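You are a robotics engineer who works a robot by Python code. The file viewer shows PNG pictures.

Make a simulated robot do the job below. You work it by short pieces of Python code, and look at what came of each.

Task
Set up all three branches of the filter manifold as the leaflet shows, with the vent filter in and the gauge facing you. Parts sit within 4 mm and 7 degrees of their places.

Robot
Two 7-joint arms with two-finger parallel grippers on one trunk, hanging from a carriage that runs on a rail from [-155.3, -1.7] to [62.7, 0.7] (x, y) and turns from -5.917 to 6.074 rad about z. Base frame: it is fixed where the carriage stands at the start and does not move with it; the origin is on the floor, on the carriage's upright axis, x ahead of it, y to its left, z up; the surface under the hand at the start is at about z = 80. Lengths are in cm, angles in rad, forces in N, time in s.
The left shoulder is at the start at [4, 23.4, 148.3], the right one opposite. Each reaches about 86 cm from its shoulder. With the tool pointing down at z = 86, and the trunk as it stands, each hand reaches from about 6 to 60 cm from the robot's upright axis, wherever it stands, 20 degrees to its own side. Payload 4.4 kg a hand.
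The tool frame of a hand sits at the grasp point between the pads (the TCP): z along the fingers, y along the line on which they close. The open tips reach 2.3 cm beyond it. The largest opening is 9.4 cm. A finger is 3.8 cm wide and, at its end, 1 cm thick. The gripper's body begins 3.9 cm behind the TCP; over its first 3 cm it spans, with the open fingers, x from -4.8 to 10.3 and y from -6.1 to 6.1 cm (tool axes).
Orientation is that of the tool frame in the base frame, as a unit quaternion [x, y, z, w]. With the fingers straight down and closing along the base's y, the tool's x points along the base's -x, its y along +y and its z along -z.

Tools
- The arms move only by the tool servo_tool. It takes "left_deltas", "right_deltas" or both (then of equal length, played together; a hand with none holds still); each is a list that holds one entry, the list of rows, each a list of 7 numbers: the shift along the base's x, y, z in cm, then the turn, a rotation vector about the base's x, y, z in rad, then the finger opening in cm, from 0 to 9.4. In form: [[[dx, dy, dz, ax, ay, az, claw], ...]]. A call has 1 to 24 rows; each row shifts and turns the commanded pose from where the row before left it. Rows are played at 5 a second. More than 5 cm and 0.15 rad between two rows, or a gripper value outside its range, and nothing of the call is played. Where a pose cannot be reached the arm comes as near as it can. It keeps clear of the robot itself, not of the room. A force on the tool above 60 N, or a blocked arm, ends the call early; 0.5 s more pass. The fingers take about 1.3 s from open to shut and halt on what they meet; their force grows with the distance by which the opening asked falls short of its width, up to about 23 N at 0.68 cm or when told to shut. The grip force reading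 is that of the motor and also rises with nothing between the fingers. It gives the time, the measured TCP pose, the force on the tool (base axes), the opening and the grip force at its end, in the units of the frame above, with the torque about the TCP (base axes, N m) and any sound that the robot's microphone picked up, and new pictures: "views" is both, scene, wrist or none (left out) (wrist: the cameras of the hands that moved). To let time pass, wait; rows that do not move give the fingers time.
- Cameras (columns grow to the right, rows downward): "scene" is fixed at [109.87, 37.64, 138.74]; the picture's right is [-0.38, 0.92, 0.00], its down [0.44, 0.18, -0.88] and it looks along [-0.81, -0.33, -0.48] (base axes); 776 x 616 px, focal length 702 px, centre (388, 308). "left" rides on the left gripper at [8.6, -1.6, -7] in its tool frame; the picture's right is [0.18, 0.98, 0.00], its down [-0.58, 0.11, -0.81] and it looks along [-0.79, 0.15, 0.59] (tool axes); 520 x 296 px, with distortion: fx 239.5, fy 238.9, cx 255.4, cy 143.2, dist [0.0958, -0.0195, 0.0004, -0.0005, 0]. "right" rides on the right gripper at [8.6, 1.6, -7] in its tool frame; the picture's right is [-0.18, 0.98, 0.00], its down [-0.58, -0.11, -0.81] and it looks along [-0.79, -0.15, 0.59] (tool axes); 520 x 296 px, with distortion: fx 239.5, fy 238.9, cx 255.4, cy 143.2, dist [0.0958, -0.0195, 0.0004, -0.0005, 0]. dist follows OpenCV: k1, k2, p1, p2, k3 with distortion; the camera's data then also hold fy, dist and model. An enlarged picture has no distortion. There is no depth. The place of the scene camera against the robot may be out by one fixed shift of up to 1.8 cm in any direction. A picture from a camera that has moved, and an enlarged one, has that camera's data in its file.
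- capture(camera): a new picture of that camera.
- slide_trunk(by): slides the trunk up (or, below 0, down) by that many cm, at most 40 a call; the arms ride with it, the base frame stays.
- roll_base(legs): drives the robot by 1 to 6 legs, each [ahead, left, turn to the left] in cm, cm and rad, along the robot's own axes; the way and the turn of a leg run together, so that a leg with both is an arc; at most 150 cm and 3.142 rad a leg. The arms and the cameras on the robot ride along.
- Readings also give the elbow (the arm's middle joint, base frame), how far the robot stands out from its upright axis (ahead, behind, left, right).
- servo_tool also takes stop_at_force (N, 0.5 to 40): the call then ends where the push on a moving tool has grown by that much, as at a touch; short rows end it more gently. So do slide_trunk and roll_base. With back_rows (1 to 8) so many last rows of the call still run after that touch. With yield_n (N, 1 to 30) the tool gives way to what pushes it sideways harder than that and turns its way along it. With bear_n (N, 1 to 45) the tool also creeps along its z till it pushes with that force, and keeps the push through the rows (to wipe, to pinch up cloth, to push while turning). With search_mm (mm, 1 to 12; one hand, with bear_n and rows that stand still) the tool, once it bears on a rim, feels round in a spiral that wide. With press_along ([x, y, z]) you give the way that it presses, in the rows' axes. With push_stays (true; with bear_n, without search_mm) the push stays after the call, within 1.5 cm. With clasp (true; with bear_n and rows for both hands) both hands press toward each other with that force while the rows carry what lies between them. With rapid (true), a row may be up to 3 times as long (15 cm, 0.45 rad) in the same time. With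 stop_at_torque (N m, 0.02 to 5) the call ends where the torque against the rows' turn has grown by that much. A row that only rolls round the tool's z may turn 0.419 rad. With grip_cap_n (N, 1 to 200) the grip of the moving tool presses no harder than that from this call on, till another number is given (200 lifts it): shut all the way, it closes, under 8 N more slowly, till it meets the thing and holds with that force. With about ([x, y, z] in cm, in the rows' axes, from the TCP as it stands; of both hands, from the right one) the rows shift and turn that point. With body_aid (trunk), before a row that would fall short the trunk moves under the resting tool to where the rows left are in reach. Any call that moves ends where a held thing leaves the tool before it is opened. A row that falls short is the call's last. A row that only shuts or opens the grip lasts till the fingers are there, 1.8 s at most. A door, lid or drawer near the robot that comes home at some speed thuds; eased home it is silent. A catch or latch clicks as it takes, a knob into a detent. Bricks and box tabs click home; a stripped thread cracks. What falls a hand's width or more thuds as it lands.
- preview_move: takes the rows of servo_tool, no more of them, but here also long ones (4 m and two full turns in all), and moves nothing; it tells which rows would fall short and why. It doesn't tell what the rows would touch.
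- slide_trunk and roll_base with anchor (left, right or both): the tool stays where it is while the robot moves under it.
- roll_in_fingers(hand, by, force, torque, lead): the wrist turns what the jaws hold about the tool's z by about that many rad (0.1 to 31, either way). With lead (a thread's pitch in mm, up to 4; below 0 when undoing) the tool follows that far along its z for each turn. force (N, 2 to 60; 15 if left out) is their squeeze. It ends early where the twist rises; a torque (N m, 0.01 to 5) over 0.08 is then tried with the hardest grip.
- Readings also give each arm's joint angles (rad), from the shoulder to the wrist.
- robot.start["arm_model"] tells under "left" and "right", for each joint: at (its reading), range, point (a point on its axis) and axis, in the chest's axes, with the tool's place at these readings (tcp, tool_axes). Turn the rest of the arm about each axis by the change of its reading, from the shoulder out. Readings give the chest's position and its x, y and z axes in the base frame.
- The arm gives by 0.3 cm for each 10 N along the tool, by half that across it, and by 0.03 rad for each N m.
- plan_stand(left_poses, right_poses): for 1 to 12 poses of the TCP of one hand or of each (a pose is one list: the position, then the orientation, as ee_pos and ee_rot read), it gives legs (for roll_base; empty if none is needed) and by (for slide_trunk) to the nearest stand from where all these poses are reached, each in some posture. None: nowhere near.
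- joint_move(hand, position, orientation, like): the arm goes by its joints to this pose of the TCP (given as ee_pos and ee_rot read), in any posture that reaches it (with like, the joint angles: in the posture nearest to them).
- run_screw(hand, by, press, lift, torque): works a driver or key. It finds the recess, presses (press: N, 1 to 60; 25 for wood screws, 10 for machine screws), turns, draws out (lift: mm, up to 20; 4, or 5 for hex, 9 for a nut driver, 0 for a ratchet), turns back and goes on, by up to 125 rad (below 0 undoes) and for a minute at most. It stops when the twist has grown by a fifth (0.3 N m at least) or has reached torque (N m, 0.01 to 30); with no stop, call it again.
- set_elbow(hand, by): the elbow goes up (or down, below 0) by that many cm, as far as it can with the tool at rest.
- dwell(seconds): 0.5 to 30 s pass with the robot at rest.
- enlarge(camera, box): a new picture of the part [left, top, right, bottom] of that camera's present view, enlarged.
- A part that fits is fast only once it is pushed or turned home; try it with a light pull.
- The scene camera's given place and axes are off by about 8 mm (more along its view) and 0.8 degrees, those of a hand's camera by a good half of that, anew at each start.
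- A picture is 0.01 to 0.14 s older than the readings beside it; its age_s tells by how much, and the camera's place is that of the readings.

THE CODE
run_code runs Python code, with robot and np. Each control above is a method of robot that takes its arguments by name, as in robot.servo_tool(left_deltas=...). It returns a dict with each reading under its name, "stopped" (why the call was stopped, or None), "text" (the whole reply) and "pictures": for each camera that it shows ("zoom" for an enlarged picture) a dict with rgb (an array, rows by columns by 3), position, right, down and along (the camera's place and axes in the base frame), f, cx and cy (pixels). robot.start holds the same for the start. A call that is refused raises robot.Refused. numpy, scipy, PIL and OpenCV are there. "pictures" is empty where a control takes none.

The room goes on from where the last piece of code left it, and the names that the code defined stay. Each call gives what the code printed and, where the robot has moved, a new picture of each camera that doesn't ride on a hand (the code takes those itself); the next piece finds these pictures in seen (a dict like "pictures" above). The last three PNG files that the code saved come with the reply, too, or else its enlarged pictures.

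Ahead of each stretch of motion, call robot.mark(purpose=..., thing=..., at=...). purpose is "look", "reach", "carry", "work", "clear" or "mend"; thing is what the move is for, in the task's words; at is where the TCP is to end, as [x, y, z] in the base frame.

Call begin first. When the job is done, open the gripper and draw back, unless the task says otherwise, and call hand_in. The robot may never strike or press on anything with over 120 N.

Request:
begin()

```text
The code runs in /workdir/runs/start0.
t: 0.0
left_ee_pos: [45.56, 32.39, 109.02]
left_ee_rot: [0.0, 1.0, -0.001, 0.0]
left_contact_force: [0.1, 0.1, 0.3]
left_wrist_torque: [0.04, 0.02, 0.02]
left_width: 9.38
left_gripper_force: 0.0
left_joint angles: [0.4, 0.784, -0.602, 1.805, 0.866, -1.676, 0.59]
left_elbow: [17.14, 48.6, 123.88]
right_ee_pos: [59.89, -16.54, 109.57]
right_ee_rot: [0.001, 1.0, 0.0, 0.0]
right_contact_force: [-0.7, 0.1, -0.4]
right_wrist_torque: [0.01, 0.01, 0.04]
right_width: 9.39
right_gripper_force: 0.1
right_joint angles: [0.752, 0.265, -0.689, 1.241, 0.63, -1.726, 0.527]
right_elbow: [30.93, -31.09, 123.29]
trunk travel left (down, up): [-62.0, 15.0]
robot x, y, heading: [0.0, 0.06, -0.004]
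stands out: [65.1, 9.4, 57.1, 39.5]
chest position: [-0.02, -0.09, 148.25]
chest axes: [[1.0, 0.0, 0.0], [0.0, 1.0, 0.0], [0.0, 0.0, 1.0]]
at 0 s; pictures: scene
```

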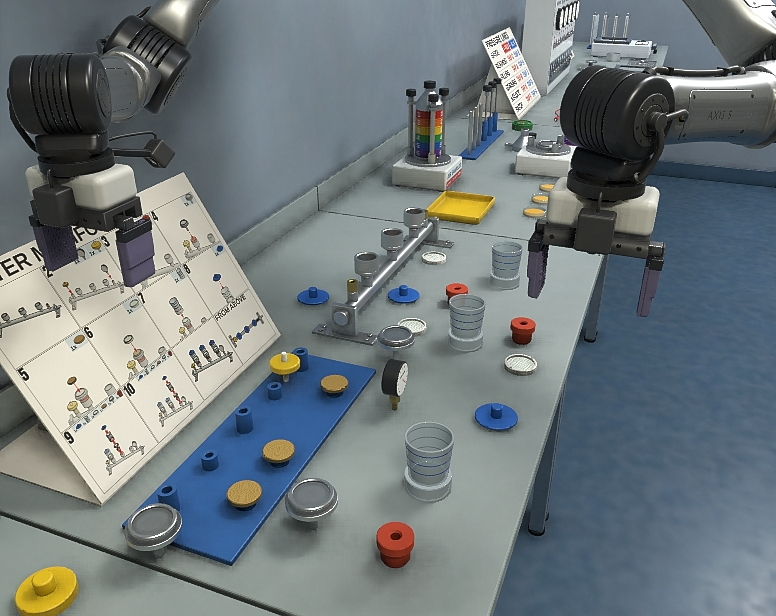

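```python
from PIL import Image
import cv2
print(robot.start.keys())
print(robot.start['arm_model'])
def sv(p,name):
    Image.fromarray(p['rgb']).save(name)
    print(name,p['rgb'].shape,{k:v for k,v in p.items() if k!='rgb'})
r=robot.enlarge(camera='scene',box=[0,160,300,510]); sv(r['pictures']['zoom'],'a.png')
r=robot.capture(camera='left'); sv(r['pictures']['left'],'b.png')
r=robot.capture(camera='right'); sv(r['pictures']['right'],'c.png')
```

```text
dict_keys(['stopped', 'text', 't', 'left_ee_pos', 'left_ee_rot', 'left_contact_force', 'left_wrist_torque', 'left_width', 'left_gripper_force', 'left_joint angles', 'left_elbow', 'right_ee_pos', 'right_ee_rot', 'right_contact_force', 'right_wrist_torque', 'right_width', 'right_gripper_force', 'right_joint angles', 'right_elbow', 'trunk travel left (down, up)', 'robot x, y, heading', 'stands out', 'chest position', 'chest axes', 'pictures', 'arm_model'])
{'left': {'at': [0.40055, 0.78435, -0.60231, 1.80432, 0.86516, -1.67604, 0.59062], 'range': [[-1.15192, 2.96706], [-0.40143, 2.56563], [-2.56563, 2.56563], [0.03491, 2.51327], [-2.86234, 2.86234], [-2.00713, 2.00713], [-3.00197, 3.00197]], 'point': [[4.0, 16.14, 0.0], [4.0, 23.43, 0.0], [7.1, 31.37, -7.32], [17.2, 48.63, -24.56], [27.3, 44.73, -25.48], [45.59, 32.47, -23.16], [45.59, 32.47, -28.66]], 'axis': [[0.0, -1.0, 0.0], [0.9209, 0.0, 0.3899], [-0.276, -0.7063, 0.6519], [-0.2948, -0.5833, -0.7569], [-0.8262, 0.5536, -0.1049], [-0.5567, -0.8307, 0.0002], [0.0002, 0.0001, 1.0]], 'slides': [False, False, False, False, False, False, False], 'tcp': [45.59, 32.47, -39.36], 'tool_axes': [[-1.0, -0.0003, 0.0002], [-0.0003, 1.0, -0.0001], [-0.0002, -0.0001, -1.0]]}, 'right': {'at': [0.75171, 0.26459, -0.68993, 1.24093, 0.62937, -1.72631, 0.52622], 'range': [[-1.15192, 2.96706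], [-0.40143, 2.56563], [-2.56563, 2.56563], [0.03491, 2.51327], [-2.86234, 2.86234], [-2.00713, 2.00713], [-3.00197, 3.00197]], 'point': [[4.0, -16.14, 0.0], [4.0, -23.44, 0.0], [11.41, -26.37, -7.92], [30.8, -31.31, -25.14], [40.96, -27.53, -26.02], [59.87, -16.54, -22.59], [59.87, -16.54, -28.09]], 'axis': [[0.0, -1.0, 0.0], [-0.7305, 0.0, -0.6829], [0.6592, -0.2614, -0.7051], [0.3272, -0.7445, 0.5819], [0.8541, 0.4964, 0.1549], [0.5024, -0.8646, 0.0005], [0.0003, -0.0004, -1.0]], 'slides': [False, False, False, False, False, False, False], 'tcp': [59.87, -16.55, -38.79], 'tool_axes': [[-1.0, -0.0002, -0.0003], [-0.0002, 1.0, -0.0004], [0.0003, -0.0004, -1.0]]}}
a.png (616, 776, 3) {'position': array([109.87,  37.64, 138.74]), 'right': array([-0.3805,  0.9248,  0.    ]), 'down': array([ 0.4403,  0.1811, -0.8794]), 'along': array([-0.8133, -0.3346, -0.4761]), 'f': 1236.0, 'cx': 682.9, 'cy': 260.5, 'age_s': 0.063}
b.png (296, 520, 3) {'position': array([ 36.97,  30.79, 116.03]), 'right': array([-0.1835,  0.9831, -0.    ]), 'down': array([0.5832, 0.1089, 0.8049]), 'along': array([ 0.7913,  0.1476, -0.5933]), 'f': 239.5, 'cx': 255.4, 'cy': 143.2, 'fy': 238.9, 'dist': array([ 0.0958, -0.0195,  0.0004, -0.0005,  0.    ]), 'model': 'radial', 'age_s': 0.037}
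c.png (296, 520, 3) {'position': array([ 51.33, -14.85, 116.49]), 'right': array([1.842e-01, 9.829e-01, 3.000e-04]), 'down': array([ 0.5803, -0.109 ,  0.8071]), 'along': array([ 0.7933, -0.1485, -0.5904]), 'f': 239.5, 'cx': 255.4, 'cy': 143.2, 'fy': 238.9, 'dist': array([ 0.0958, -0.0195,  0.0004, -0.0005,  0.    ]), 'model': 'radial', 'age_s': 0.047}
at 0 s; pictures: a.png, b.png, c.png
```

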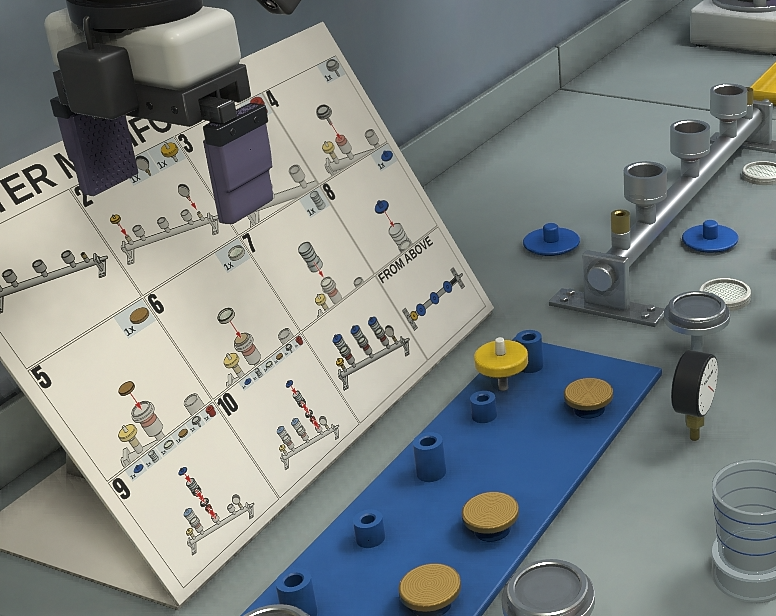

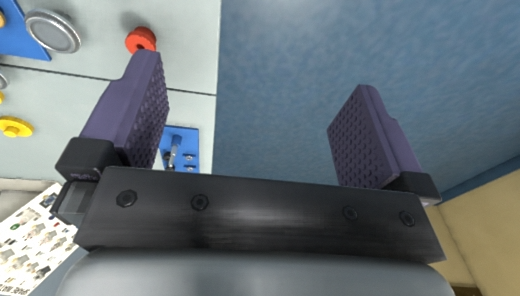

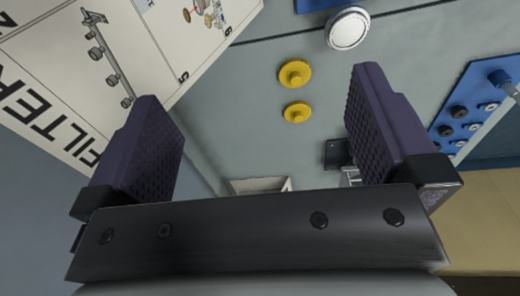

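```python
def zoom(box,name,cam='scene'):
    r=robot.enlarge(camera=cam,box=box); p=r['pictures']['zoom']; Image.fromarray(p['rgb']).save(name); return p
zoom([0,225,130,355],'a.png')
zoom([110,170,260,320],'b.png')
zoom([10,310,170,500],'c.png')
```

```text
at 0 s; pictures: a.png, b.png, c.png
```

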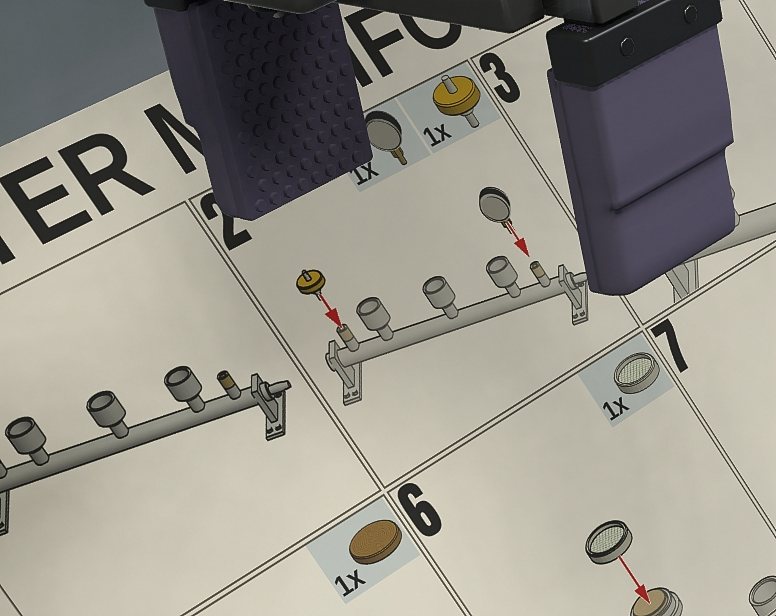

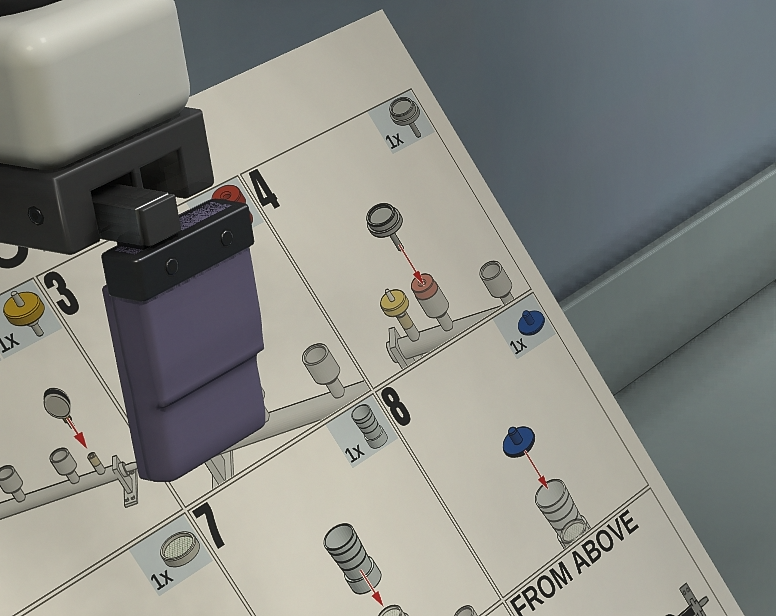

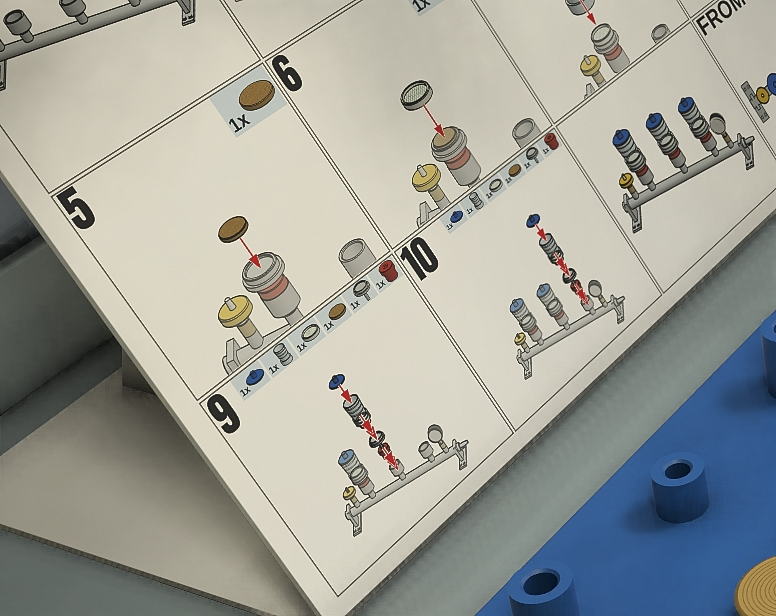

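```python
zoom([155,275,285,405],'a.png')
zoom([290,190,470,350],'b.png')
zoom([370,230,560,440],'c.png')
```

```text
at 0 s; pictures: a.png, b.png, c.png
```

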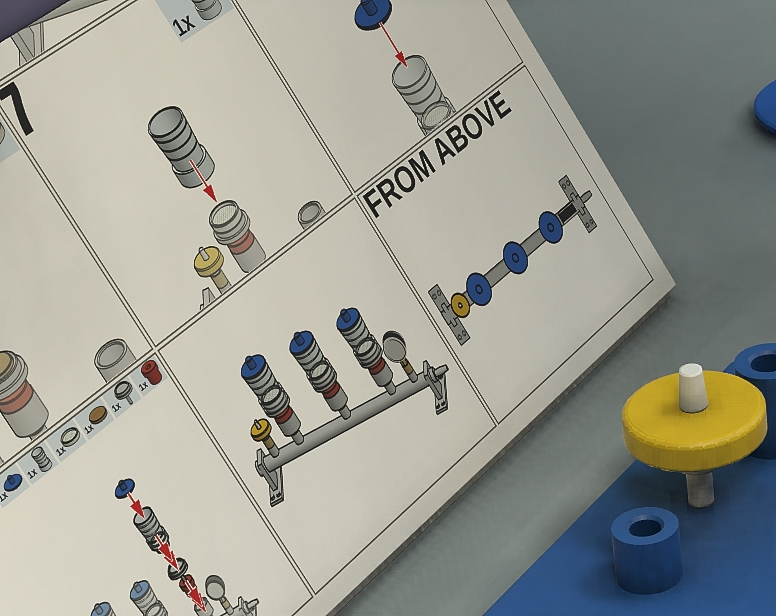

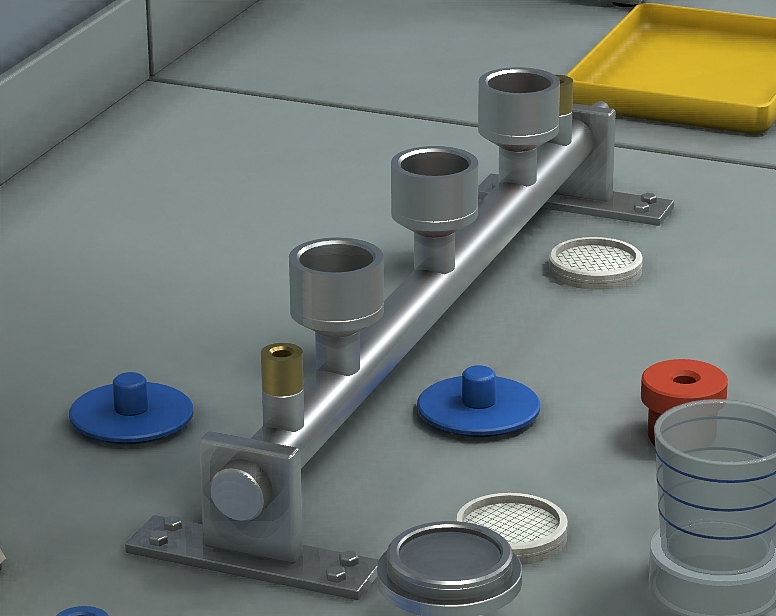

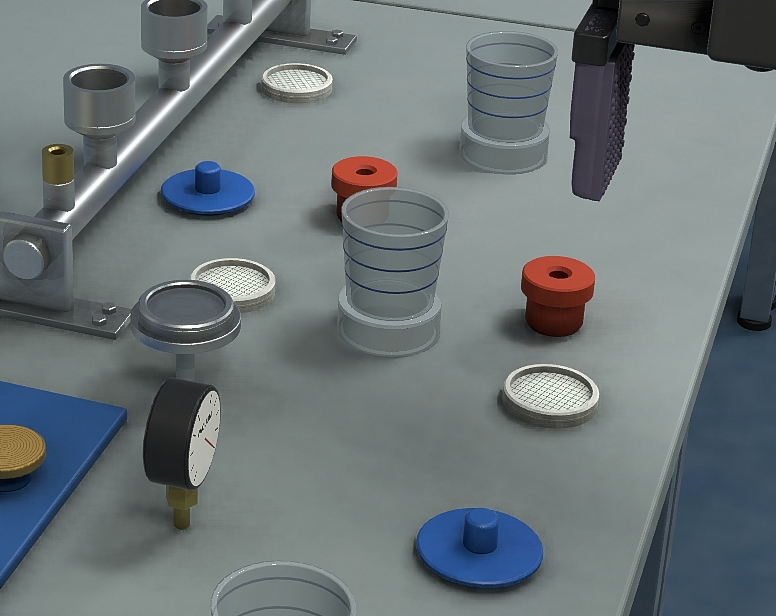

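```python
zoom([110,440,280,580],'a.png')
zoom([270,410,470,580],'b.png')
zoom([250,310,430,430],'c.png')
```

```text
at 0 s; pictures: a.png, b.png, c.png
```

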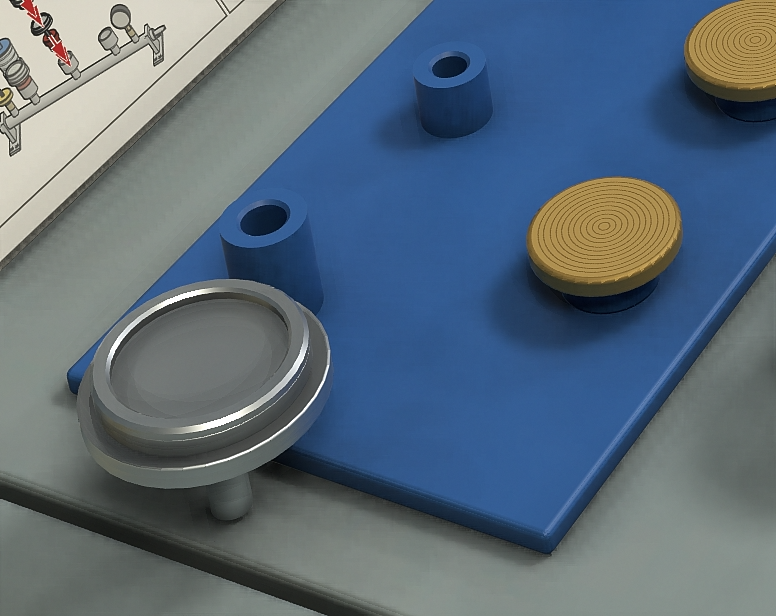

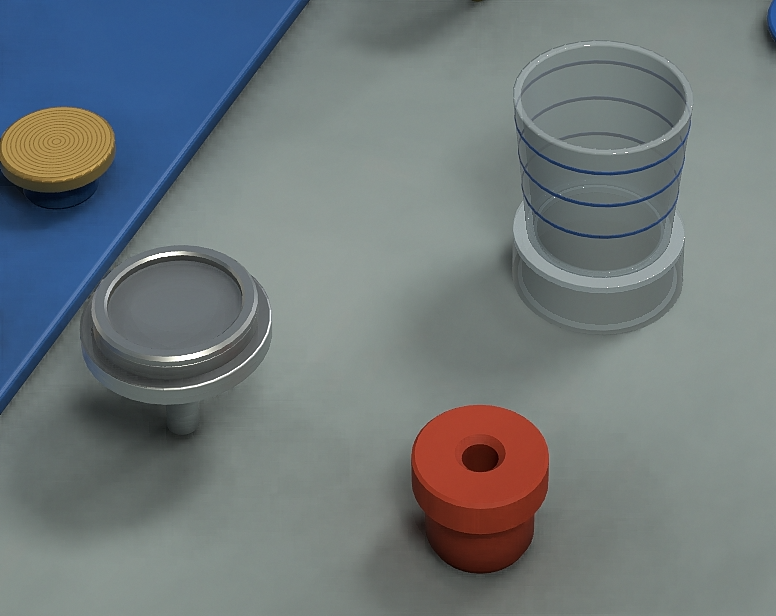

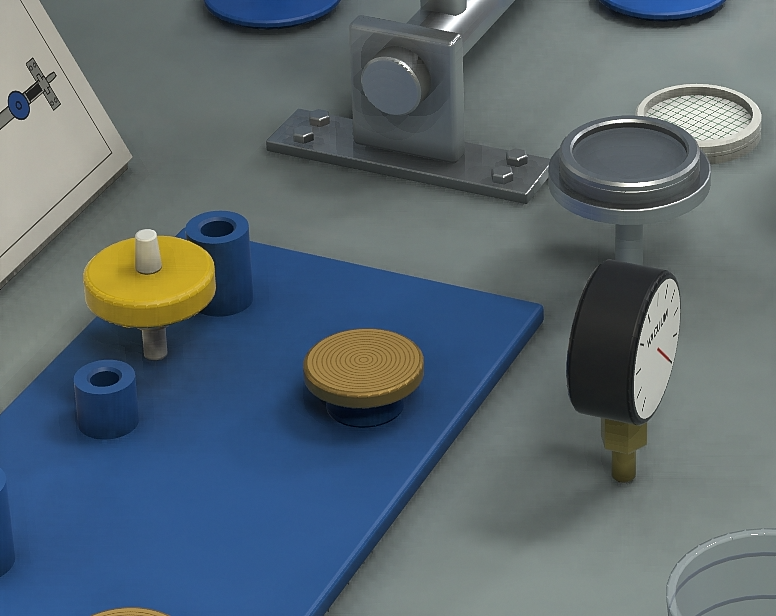

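```python
from scipy.spatial.transform import Rotation as Rot
sc=robot.start['pictures']['scene']
def ray(p,u,v):
    if 'dist' in p and p.get('dist') is not None:
        K=np.array([[p['f'],0,p['cx']],[0,p.get('fy',p['f']),p['cy']],[0,0,1.]])
        x,y=cv2.undistortPoints(np.array([[[u,v]]],float),K,np.array(p['dist']))[0,0]
    else:
        x,y=(u-p['cx'])/p['f'],(v-p['cy'])/p['f']
    d=np.array(p['along'])+x*np.array(p['right'])+y*np.array(p['down'])
    return np.array(p['position'],float),d/np.linalg.norm(d)
def onz(p,u,v,z):
    o,d=ray(p,u,v); return o+d*(z-o[2])/d[2]
def proj(p,X):
    X=np.atleast_2d(X)-np.array(p['position'])
    c=np.stack([X@p['right'],X@p['down'],X@p['along']],1)
    if 'dist' in p and p.get('dist') is not None:
        K=np.array([[p['f'],0,p['cx']],[0,p.get('fy',p['f']),p['cy']],[0,0,1.]])
        return cv2.projectPoints(c,np.zeros(3),np.zeros(3),K,np.array(p['dist']))[0][:,0]
    return np.stack([p['cx']+p['f']*c[:,0]/c[:,2],p['cy']+p['f']*c[:,1]/c[:,2]],1)
pts={'S1':(395,558,80),'S2':(522,338,80),'S3':(456,303,80),'B1':(160,555,80),'B2':(314,526,80),'B3':(396,375,80),
'F1':(244,493,82.5),'F2':(278,452,82.5),'F3':(334,384,82.5),'M1':(520,367,80),'M2':(412,328,80),'M3':(433,260,80),
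'U1':(427,487,80),'U2':(466,341,80),'U3':(505,281,80),'L1':(496,418,80),'L2':(404,296,80),'L3':(313,298,80),'V':(286,383,80.5),'G':(394,409,80),
'foot1a':(313,333,80),'foot1b':(372,345,80),'foot2':(452,247,80),'edge1':(493,615,80),'edge2':(606,255,80),'leafA':(103,503,80),'leafB':(280,338,80),
'wall':(318,211,80),'seam':(0,517,80)}
for k,(u,v,z) in pts.items(): print(k,onz(sc,u,v,z).round(1))
print(proj(sc,[robot.start['left_ee_pos'],robot.start['right_ee_pos']]))
```

```text
S1 [60.7 18.2 80. ]
S2 [10.7 20.4 80. ]
S3 [ 3.2  6.8 80. ]
B1 [69.9 -5.1 80. ]
B2 [60.   8.2 80. ]
B3 [28.5  5.5 80. ]
F1 [60.7 -0.2 82.5]
F2 [53.  -0.3 82.5]
F3 [37.4 -0.4 82.5]
M1 [19.3 22.1 80. ]
M2 [14.5  2.7 80. ]
M3 [-12.7  -3.   80. ]
U1 [49.3 17.8 80. ]
U2 [15.1 12.3 80. ]
U3 [-8.8 12.7 80. ]
L1 [33.  21.9 80. ]
L2 [ 4.2 -2.7 80. ]
L3 [ 11.2 -17.6  80. ]
V [37.2 -8.3 80.5]
G [36.4  8.3 80. ]
foot1a [ 22.2 -11.8  80. ]
foot1b [22.  -1.3 80. ]
foot2 [-20.4  -1.5  80. ]
edge1 [63.6 29.6 80. ]
edge2 [-28.4  28.9  80. ]
leafA [ 66.1 -16.2  80. ]
leafB [ 25.7 -16.   80. ]
wall [-28.6 -37.2  80. ]
seam [ 72.3 -25.4  80. ]
[[589.95733899 275.76570285]
 [ 87.53574571 248.40547778]]
at 0 s; pictures: none, as the robot has not moved
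```

```python
import time, pickle, os
print(os.getcwd(), os.cpu_count())
t0=time.time()
r=robot.enlarge(camera='left',box=[0,0,173,99]); p=r['pictures']['zoom']; sv(p,'a.png'); print(r['text'])
r=robot.enlarge(camera='left',box=[300,60,473,159]); p=r['pictures']['zoom']; sv(p,'b.png')
print(time.time()-t0)
r=robot.preview_move(right_deltas=[[[-22,8,-10,0,0,0,6]]]); print(r)
```

```text
/workdir/runs/start0 2
a.png (295, 520, 3) {'position': array([ 36.97,  30.79, 116.03]), 'right': array([-0.1835,  0.9831, -0.    ]), 'down': array([0.5832, 0.1089, 0.8049]), 'along': array([ 0.7913,  0.1476, -0.5933]), 'f': 728.9, 'cx': 741.1, 'cy': 420.7, 'age_s': 0.037}
3.04 times; it has an f, cx and cy of its own
b.png (295, 520, 3) {'position': array([ 36.97,  30.79, 116.03]), 'right': array([-0.1835,  0.9831, -0.    ]), 'down': array([0.5832, 0.1089, 0.8049]), 'along': array([ 0.7913,  0.1476, -0.5933]), 'f': 721.0, 'cx': -115.7, 'cy': 247.8, 'age_s': 0.037}
2.0544168949127197
{'stopped': None, 'text': 'every row is in reach', 'every row is in reach': '', 'pictures': {}}
at 0 s; pictures: scene, a.png, b.png
```

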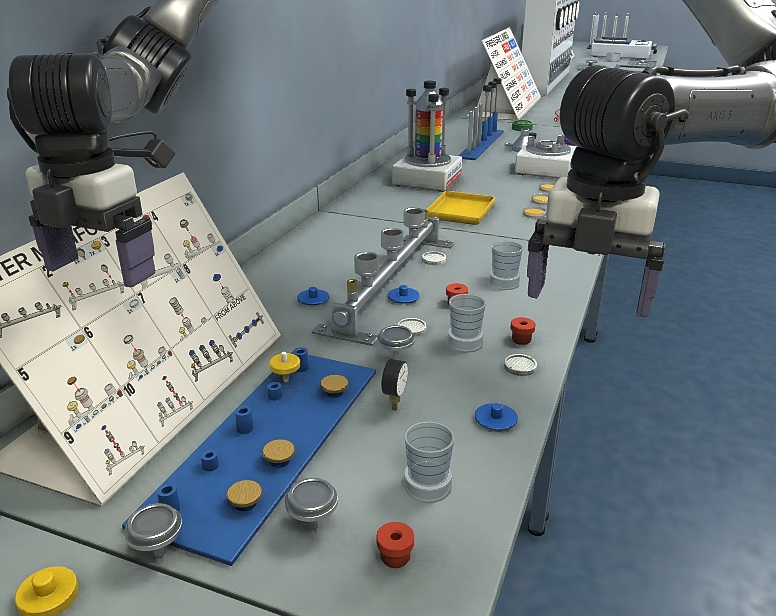

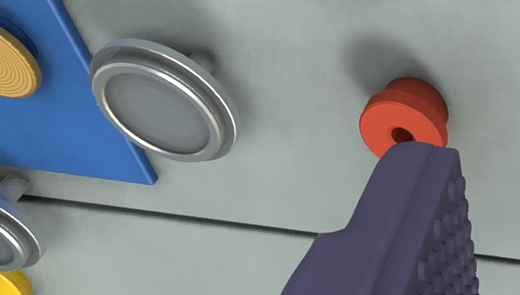

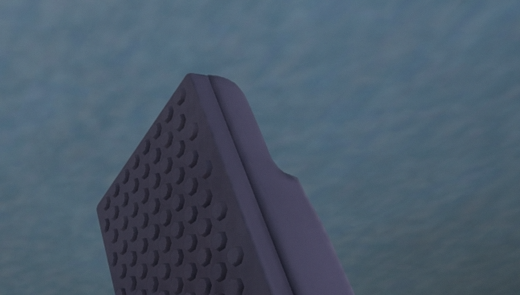

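```python
import sys
SIZE={'scene':(776,616),'left':(520,296),'right':(520,296)}
state=dict(robot.start)
def mosaic(cam,box=None,z=3.0):
    W,H=SIZE[cam]
    if box is None: box=[0,0,W,H]
    tw,th=W/z,H/z
    ov=0.90
    nx=max(1,int(np.ceil((box[2]-box[0]-tw)/(tw*ov)-1e-6))+1); ny=max(1,int(np.ceil((box[3]-box[1]-th)/(th*ov)-1e-6))+1)
    xs=np.linspace(box[0],box[2]-tw,nx) if nx>1 else [(box[0]+box[2]-tw)/2]
    ys=np.linspace(box[1],box[3]-th,ny) if ny>1 else [(box[1]+box[3]-th)/2]
    tiles=[]
    for y in ys:
        for x in xs:
            x0=float(np.clip(x,0,W-tw)); y0=float(np.clip(y,0,H-th))
            tiles.append(robot.enlarge(camera=cam,box=[int(round(x0)),int(round(y0)),int(round(x0+tw)),int(round(y0+th))])['pictures']['zoom'])
    f=(702 if cam=='scene' else 239.5)*z
    x0=min(-t['cx']/t['f'] for t in tiles); x1=max((t['rgb'].shape[1]-t['cx'])/t['f'] for t in tiles)
    y0=min(-t['cy']/t['f'] for t in tiles); y1=max((t['rgb'].shape[0]-t['cy'])/t['f'] for t in tiles)
    cx,cy=-x0*f,-y0*f; w,h=int((x1-x0)*f),int((y1-y0)*f)
    acc=np.zeros((h,w,3),np.float32); wt=np.zeros((h,w),np.float32)
    for t in tiles:
        s=f/t['f']
        M=np.array([[s,0,(0.5-t['cx'])*s+cx-0.5],[0,s,(0.5-t['cy'])*s+cy-0.5]])
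        hh,ww=t['rgb'].shape[:2]
        wy=np.minimum(np.arange(hh)+1,hh-np.arange(hh)).clip(0,20); wx=np.minimum(np.arange(ww)+1,ww-np.arange(ww)).clip(0,20)
        m=cv2.warpAffine((wy[:,None]*wx[None]).astype(np.float32),M,(w,h))
        im=cv2.warpAffine(t['rgb'].astype(np.float32),M,(w,h),flags=cv2.INTER_CUBIC,borderMode=cv2.BORDER_REPLICATE)
        acc+=im*m[...,None]; wt+=m
    out=dict(tiles[0]); out['rgb']=(acc/np.maximum(wt,1e-6)[...,None]).clip(0,255).astype(np.uint8)
    out.update(f=f,cx=cx-0.5,cy=cy-0.5,cam=cam)   # index coordinates
    if cam!='scene':
        out['tcp']=np.array(state[cam+'_ee_pos'],float); out['rot']=np.array(state[cam+'_ee_rot'],float); out['width']=state[cam+'_width']
    out['state']={k:v for k,v in state.items() if k not in('pictures','arm_model','text')}
    return out
V={}
def save(im,name): Image.fromarray(im if isinstance(im,np.ndarray) else im['rgb']).save(name)
t0=time.time()
V['L0']=mosaic('left',z=3); V['R0']=mosaic('right',z=3)
print(time.time()-t0)
save(V['L0'],'a.png'); save(V['R0'],'b.png')
for k in V: print(k,V[k]['rgb'].shape,V[k]['f'],V[k]['cx'],V[k]['cy'])
```

```text
26.459643363952637
L0 (861, 1489, 3) 718.5 731.3382473382474 417.4490589198036
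R0 (861, 1489, 3) 718.5 731.3382473382474 417.4490589198036
at 0 s; pictures: a.png, b.png
```

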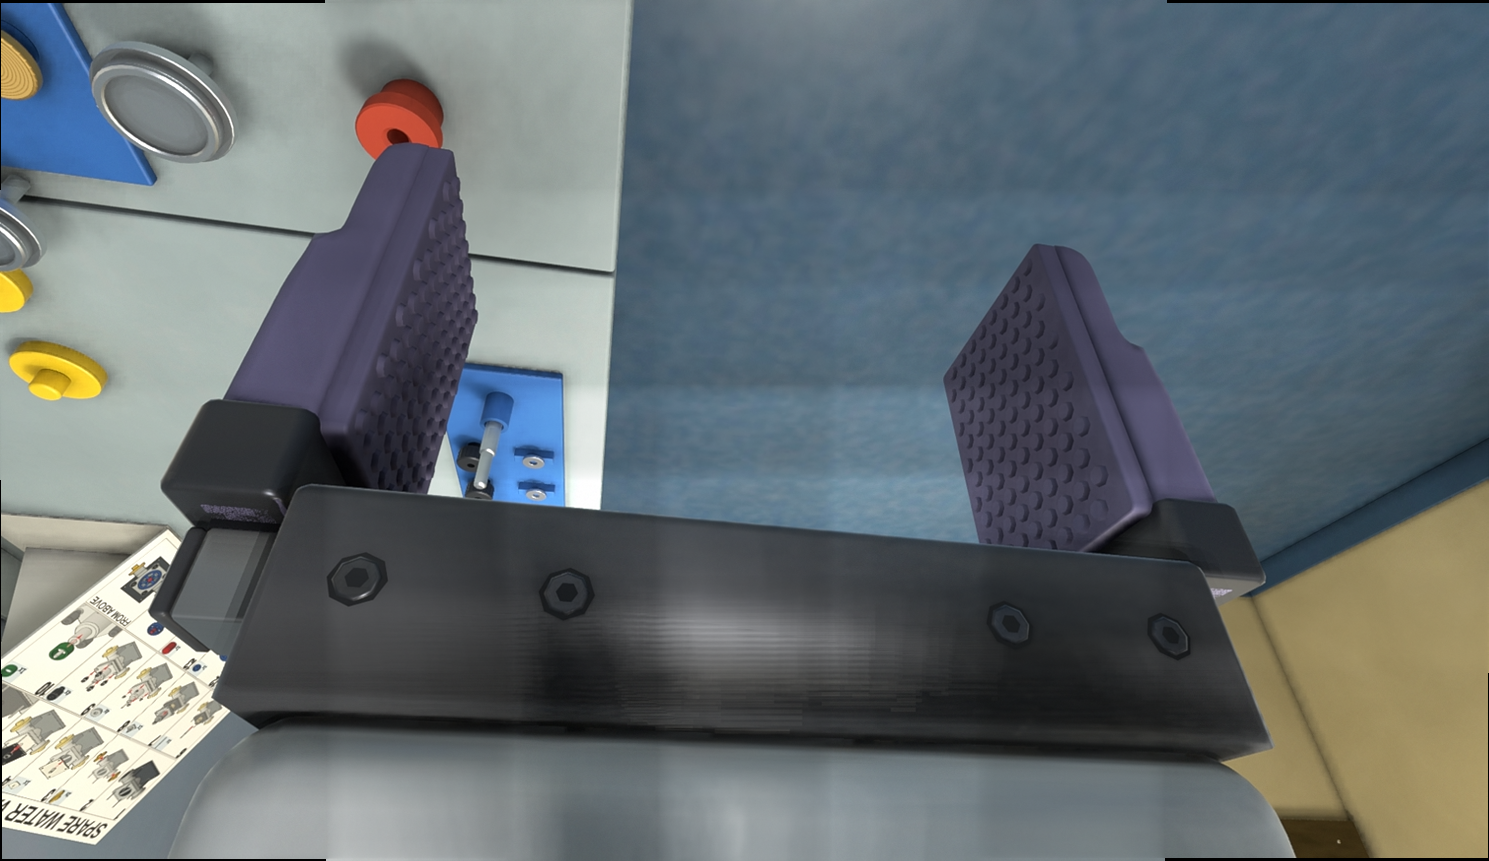

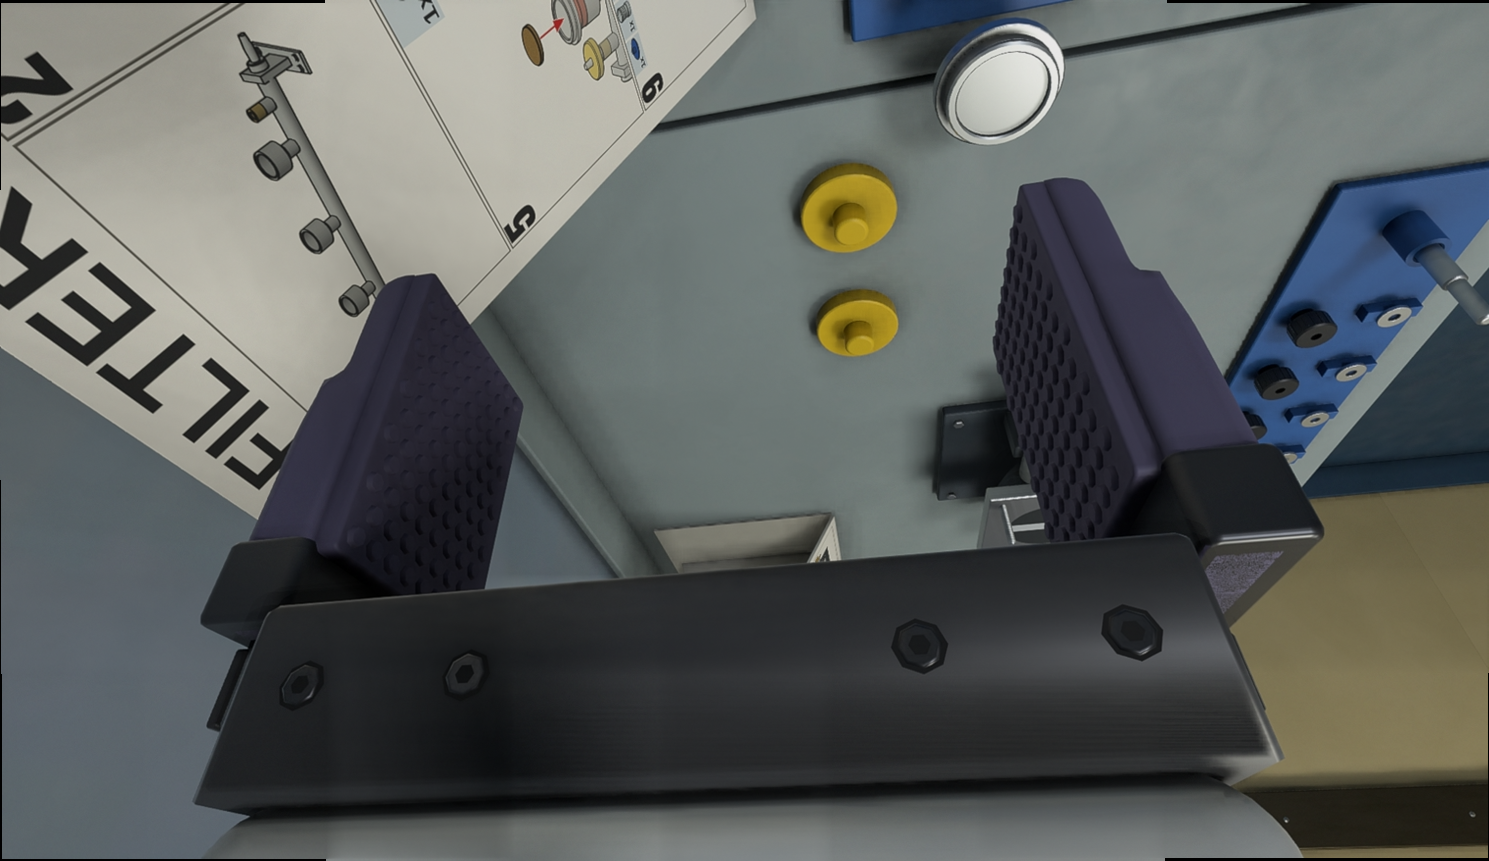

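```python
V['S0']=mosaic('scene',z=4)
print(V['S0']['rgb'].shape,V['S0']['f'],V['S0']['cx'],V['S0']['cy'])
def dump(): pickle.dump(V,open('V.pkl','wb'))
dump()
def crop(p,box,s=1,grid=None,pts=None,curves=None):
    x0,y0,x1,y1=[int(b) for b in box]
    M=np.array([[s,0,-x0*s+(s-1)/2],[0,s,-y0*s+(s-1)/2]],float)
    im=cv2.warpAffine(p['rgb'],M,(int((x1-x0)*s),int((y1-y0)*s)),flags=cv2.INTER_CUBIC)
    T=lambda q:(np.asarray(q)-[x0,y0])*s+(s-1)/2
    if grid:
        for x in range((x0//grid+1)*grid,x1,grid):
            u=int(T([x,0])[0]); cv2.line(im,(u,0),(u,8),(255,255,0),1); cv2.putText(im,str(x),(u-14,20),0,0.35,(255,255,0),1)
        for y in range((y0//grid+1)*grid,y1,grid):
            v=int(T([0,y])[1]); cv2.line(im,(0,v),(8,v),(255,255,0),1); cv2.putText(im,str(y),(10,v+4),0,0.35,(255,255,0),1)
    if pts is not None:
        for q in pts:
            u,v=T(q); cv2.drawMarker(im,(int(round(u)),int(round(v))),(0,255,0),cv2.MARKER_CROSS,9,1)
    if curves is not None:
        for c in curves:
            for q in T(c): cv2.circle(im,(int(q[0]*16),int(q[1]*16)),12,(255,0,255),-1,cv2.LINE_AA,4)
    return im
save(crop(V['S0'],[0,180,760,1200],1,50),'a.png')
save(crop(V['S0'],[2050,240,2800,1300],1,50),'b.png')
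save(crop(V['S0'],[1150,760,2250,1700],1,50),'c.png')
```

```text
(2463, 3102, 3) 2808 1550.8922608664698 1231.017567904311
at 0 s; pictures: a.png, b.png, c.png
```

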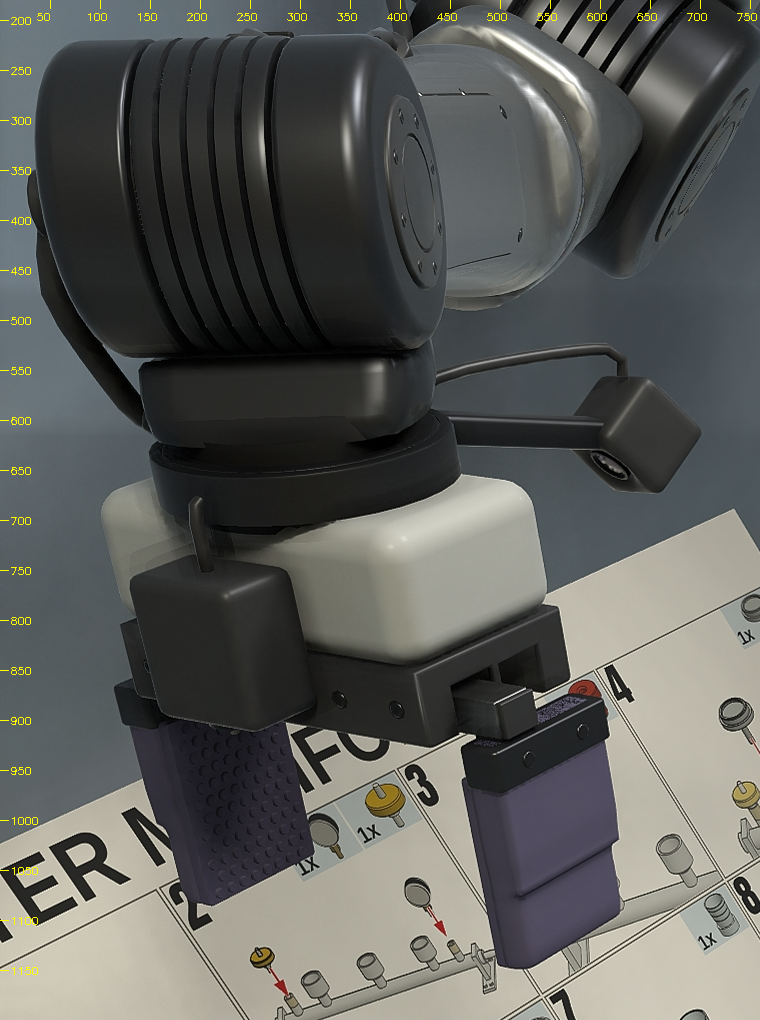

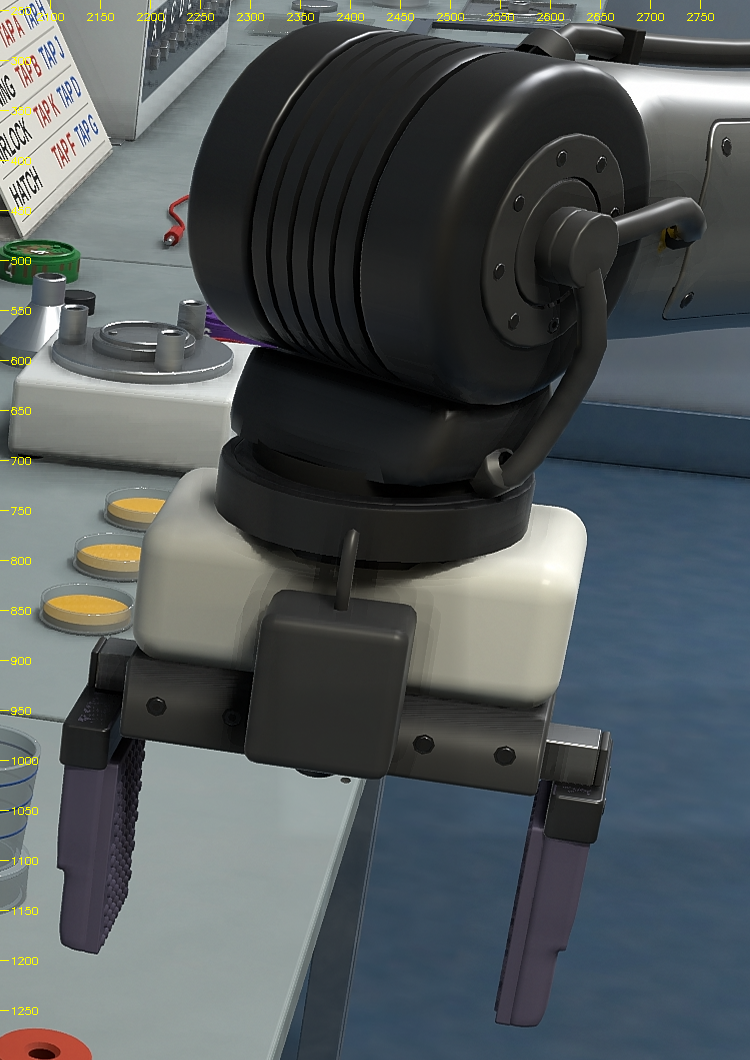

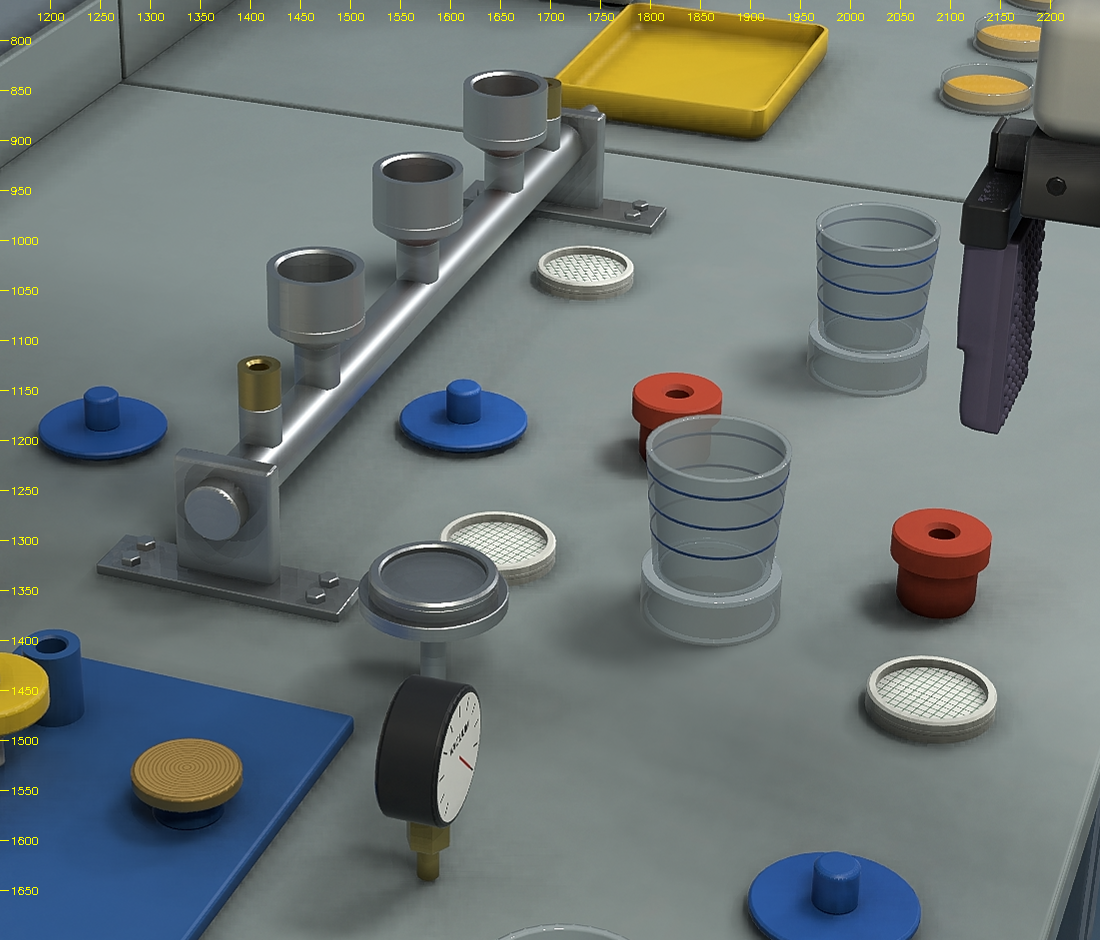

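```python
def sheet(items,half=30,s=4,cols=4):
    # items: (view,u,v,label) -> tiles centred at u,v with a cross
    T=[]
    for vw,u,v,lab in items:
        x0,y0=int(round(u))-half,int(round(v))-half
        im=crop(V[vw],[x0,y0,x0+2*half,y0+2*half],s,None,[(u,v)]).astype(np.float32)
        lo,hi=np.percentile(im,1),np.percentile(im,99); im=np.ascontiguousarray(((im-lo)/(max(hi-lo,30))*220+15).clip(0,255).astype(np.uint8))
        cv2.putText(im,f'{vw} {lab} {u:.0f},{v:.0f}',(2,12),0,0.42,(255,255,0),1); im[:1]=255; im[:,:1]=255
        T.append(im)
    while len(T)%cols: T.append(np.zeros_like(T[0]))
    return np.vstack([np.hstack(T[i:i+cols]) for i in range(0,len(T),cols)])
it=[('L0',357,579,'s1'),('L0',567,593,'s2'),('L0',1009,624,'s3'),('L0',1169,636,'s4'),
('R0',301,685,'s1'),('R0',465,674,'s2'),('R0',919,646,'s3'),('R0',1132,632,'s4'),
('L0',453,151,'t'),('L0',477,317,'t'),('L0',1035,245,'t'),('L0',944,378,'t'),
('R0',435,275,'t'),('R0',523,405,'t'),('R0',1020,186,'t'),('R0',994,347,'t')]
save(sheet(it),'a.png')
it=[('S0',2206,946,'s1'),('S0',2282,957,'s2'),('S0',2473,984,'s3'),('S0',2555,995,'s4'),
('S0',147,845,'s1'),('S0',339,880,'s3'),('S0',397,889,'s4'),('S0',2147,1192,'t'),('S0',2545,1263,'t'),('S0',214,1084,'t'),('S0',314,1038,'t'),('S0',498,1143,'t')]
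save(sheet(it),'b.png')
save(crop(V['S0'],[0,1800,1750,2463],0.8,100),'c.png')
```

```text
at 0 s; pictures: a.png, b.png, c.png
```

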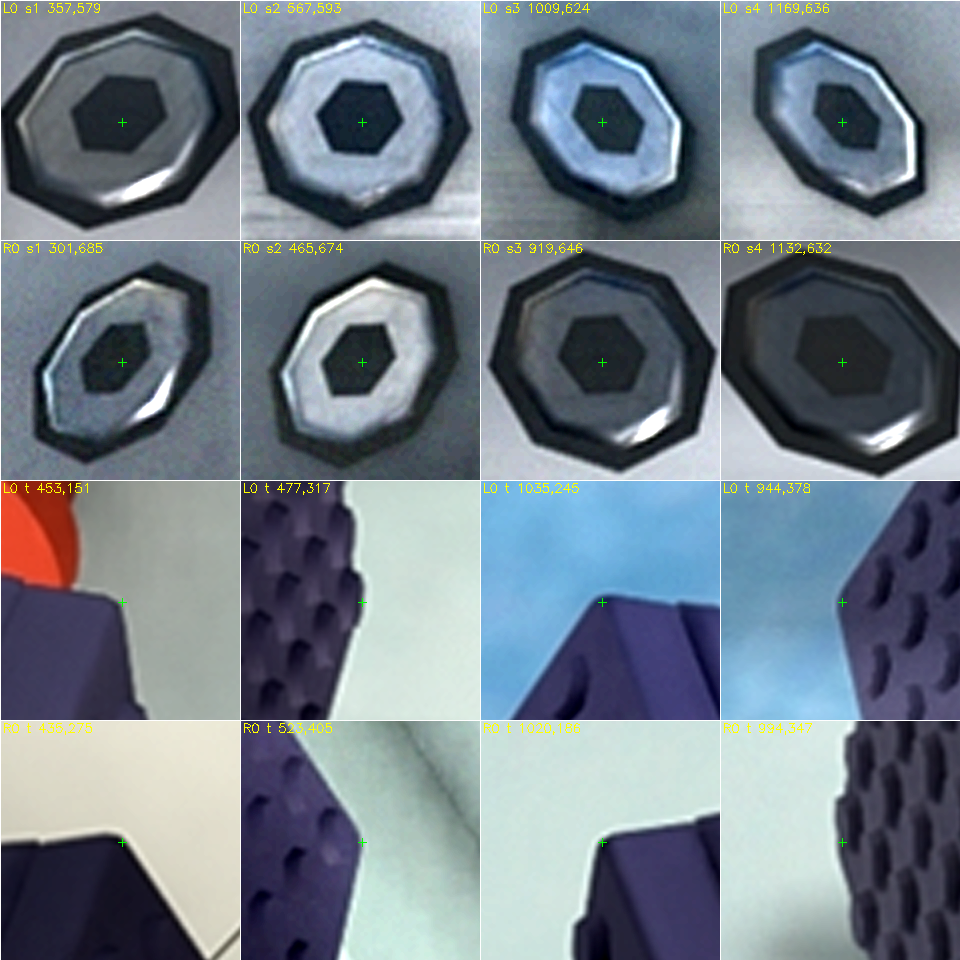

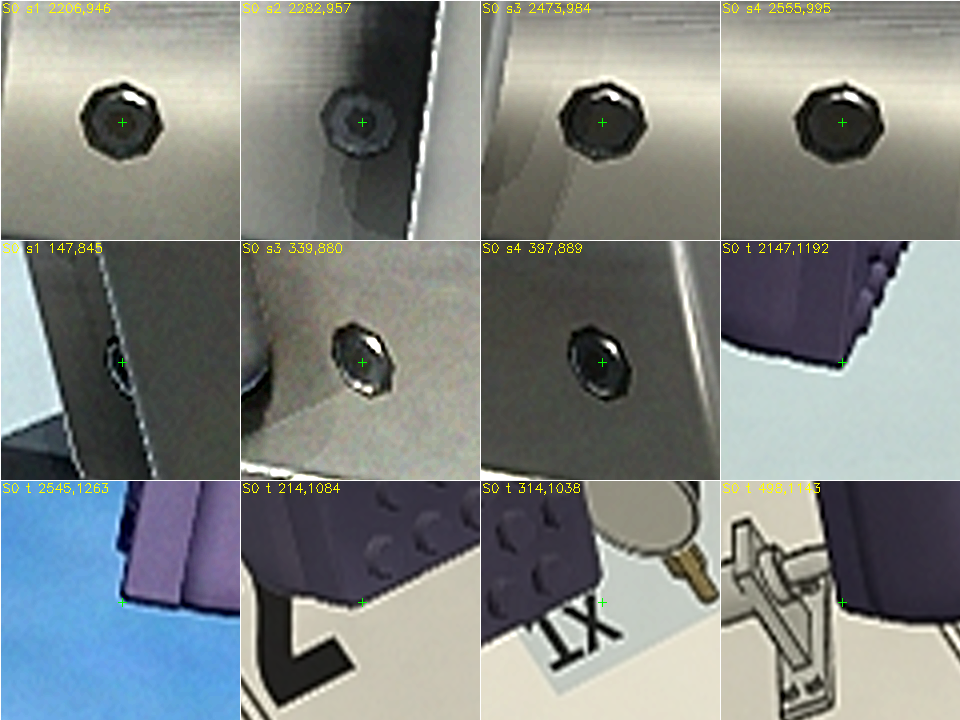

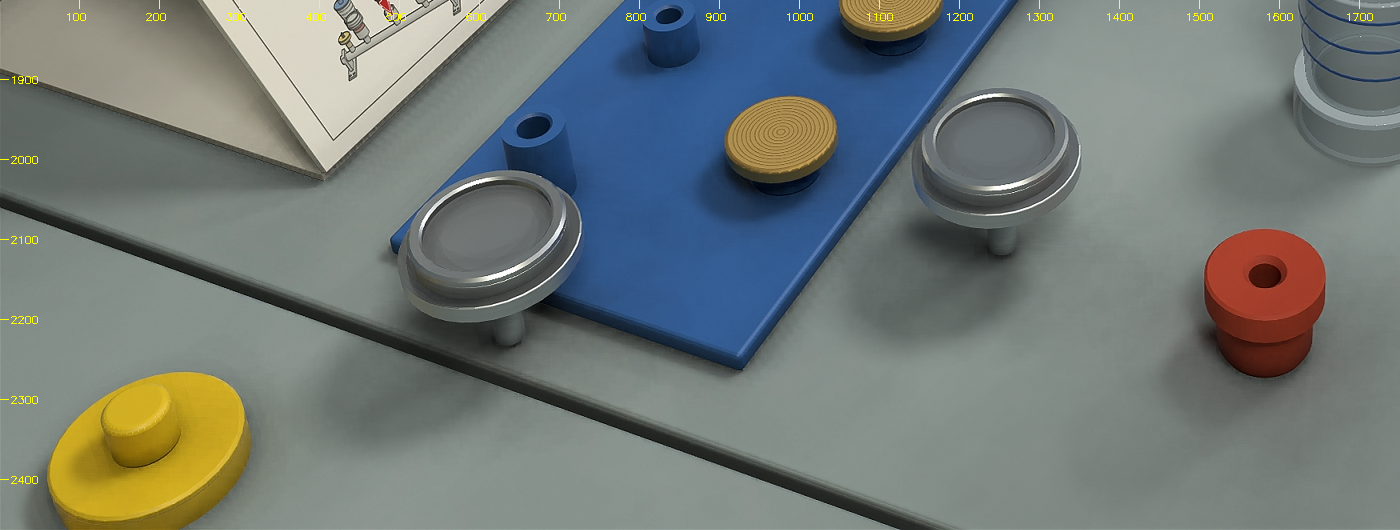

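```python
it=[('S0',927,2250,'rackA'),('L0',154,181,'rackA'),('S0',490,2105,'rackB'),('R0',853,40,'rackB'),
('S0',163,893,'lf2'),('R0',15,146,'lf2'),('S0',168,2310,'yk'),('R0',851,231,'yk'),
('S0',1581,2140,'S1'),('L0',398,137,'S1'),('S0',976,1965,'F1'),('L0',4,70,'F1'),('S0',83,1425,'lf5'),('R0',513,248,'lf5'),('S0',300,1297,'lf6'),('R0',645,113,'lf6')]
save(sheet(it,half=40,s=3),'a.png')
save(crop(V['S0'],[0,1150,500,1600],1.5,50),'b.png')
```

```text
at 0 s; pictures: a.png, b.png
```

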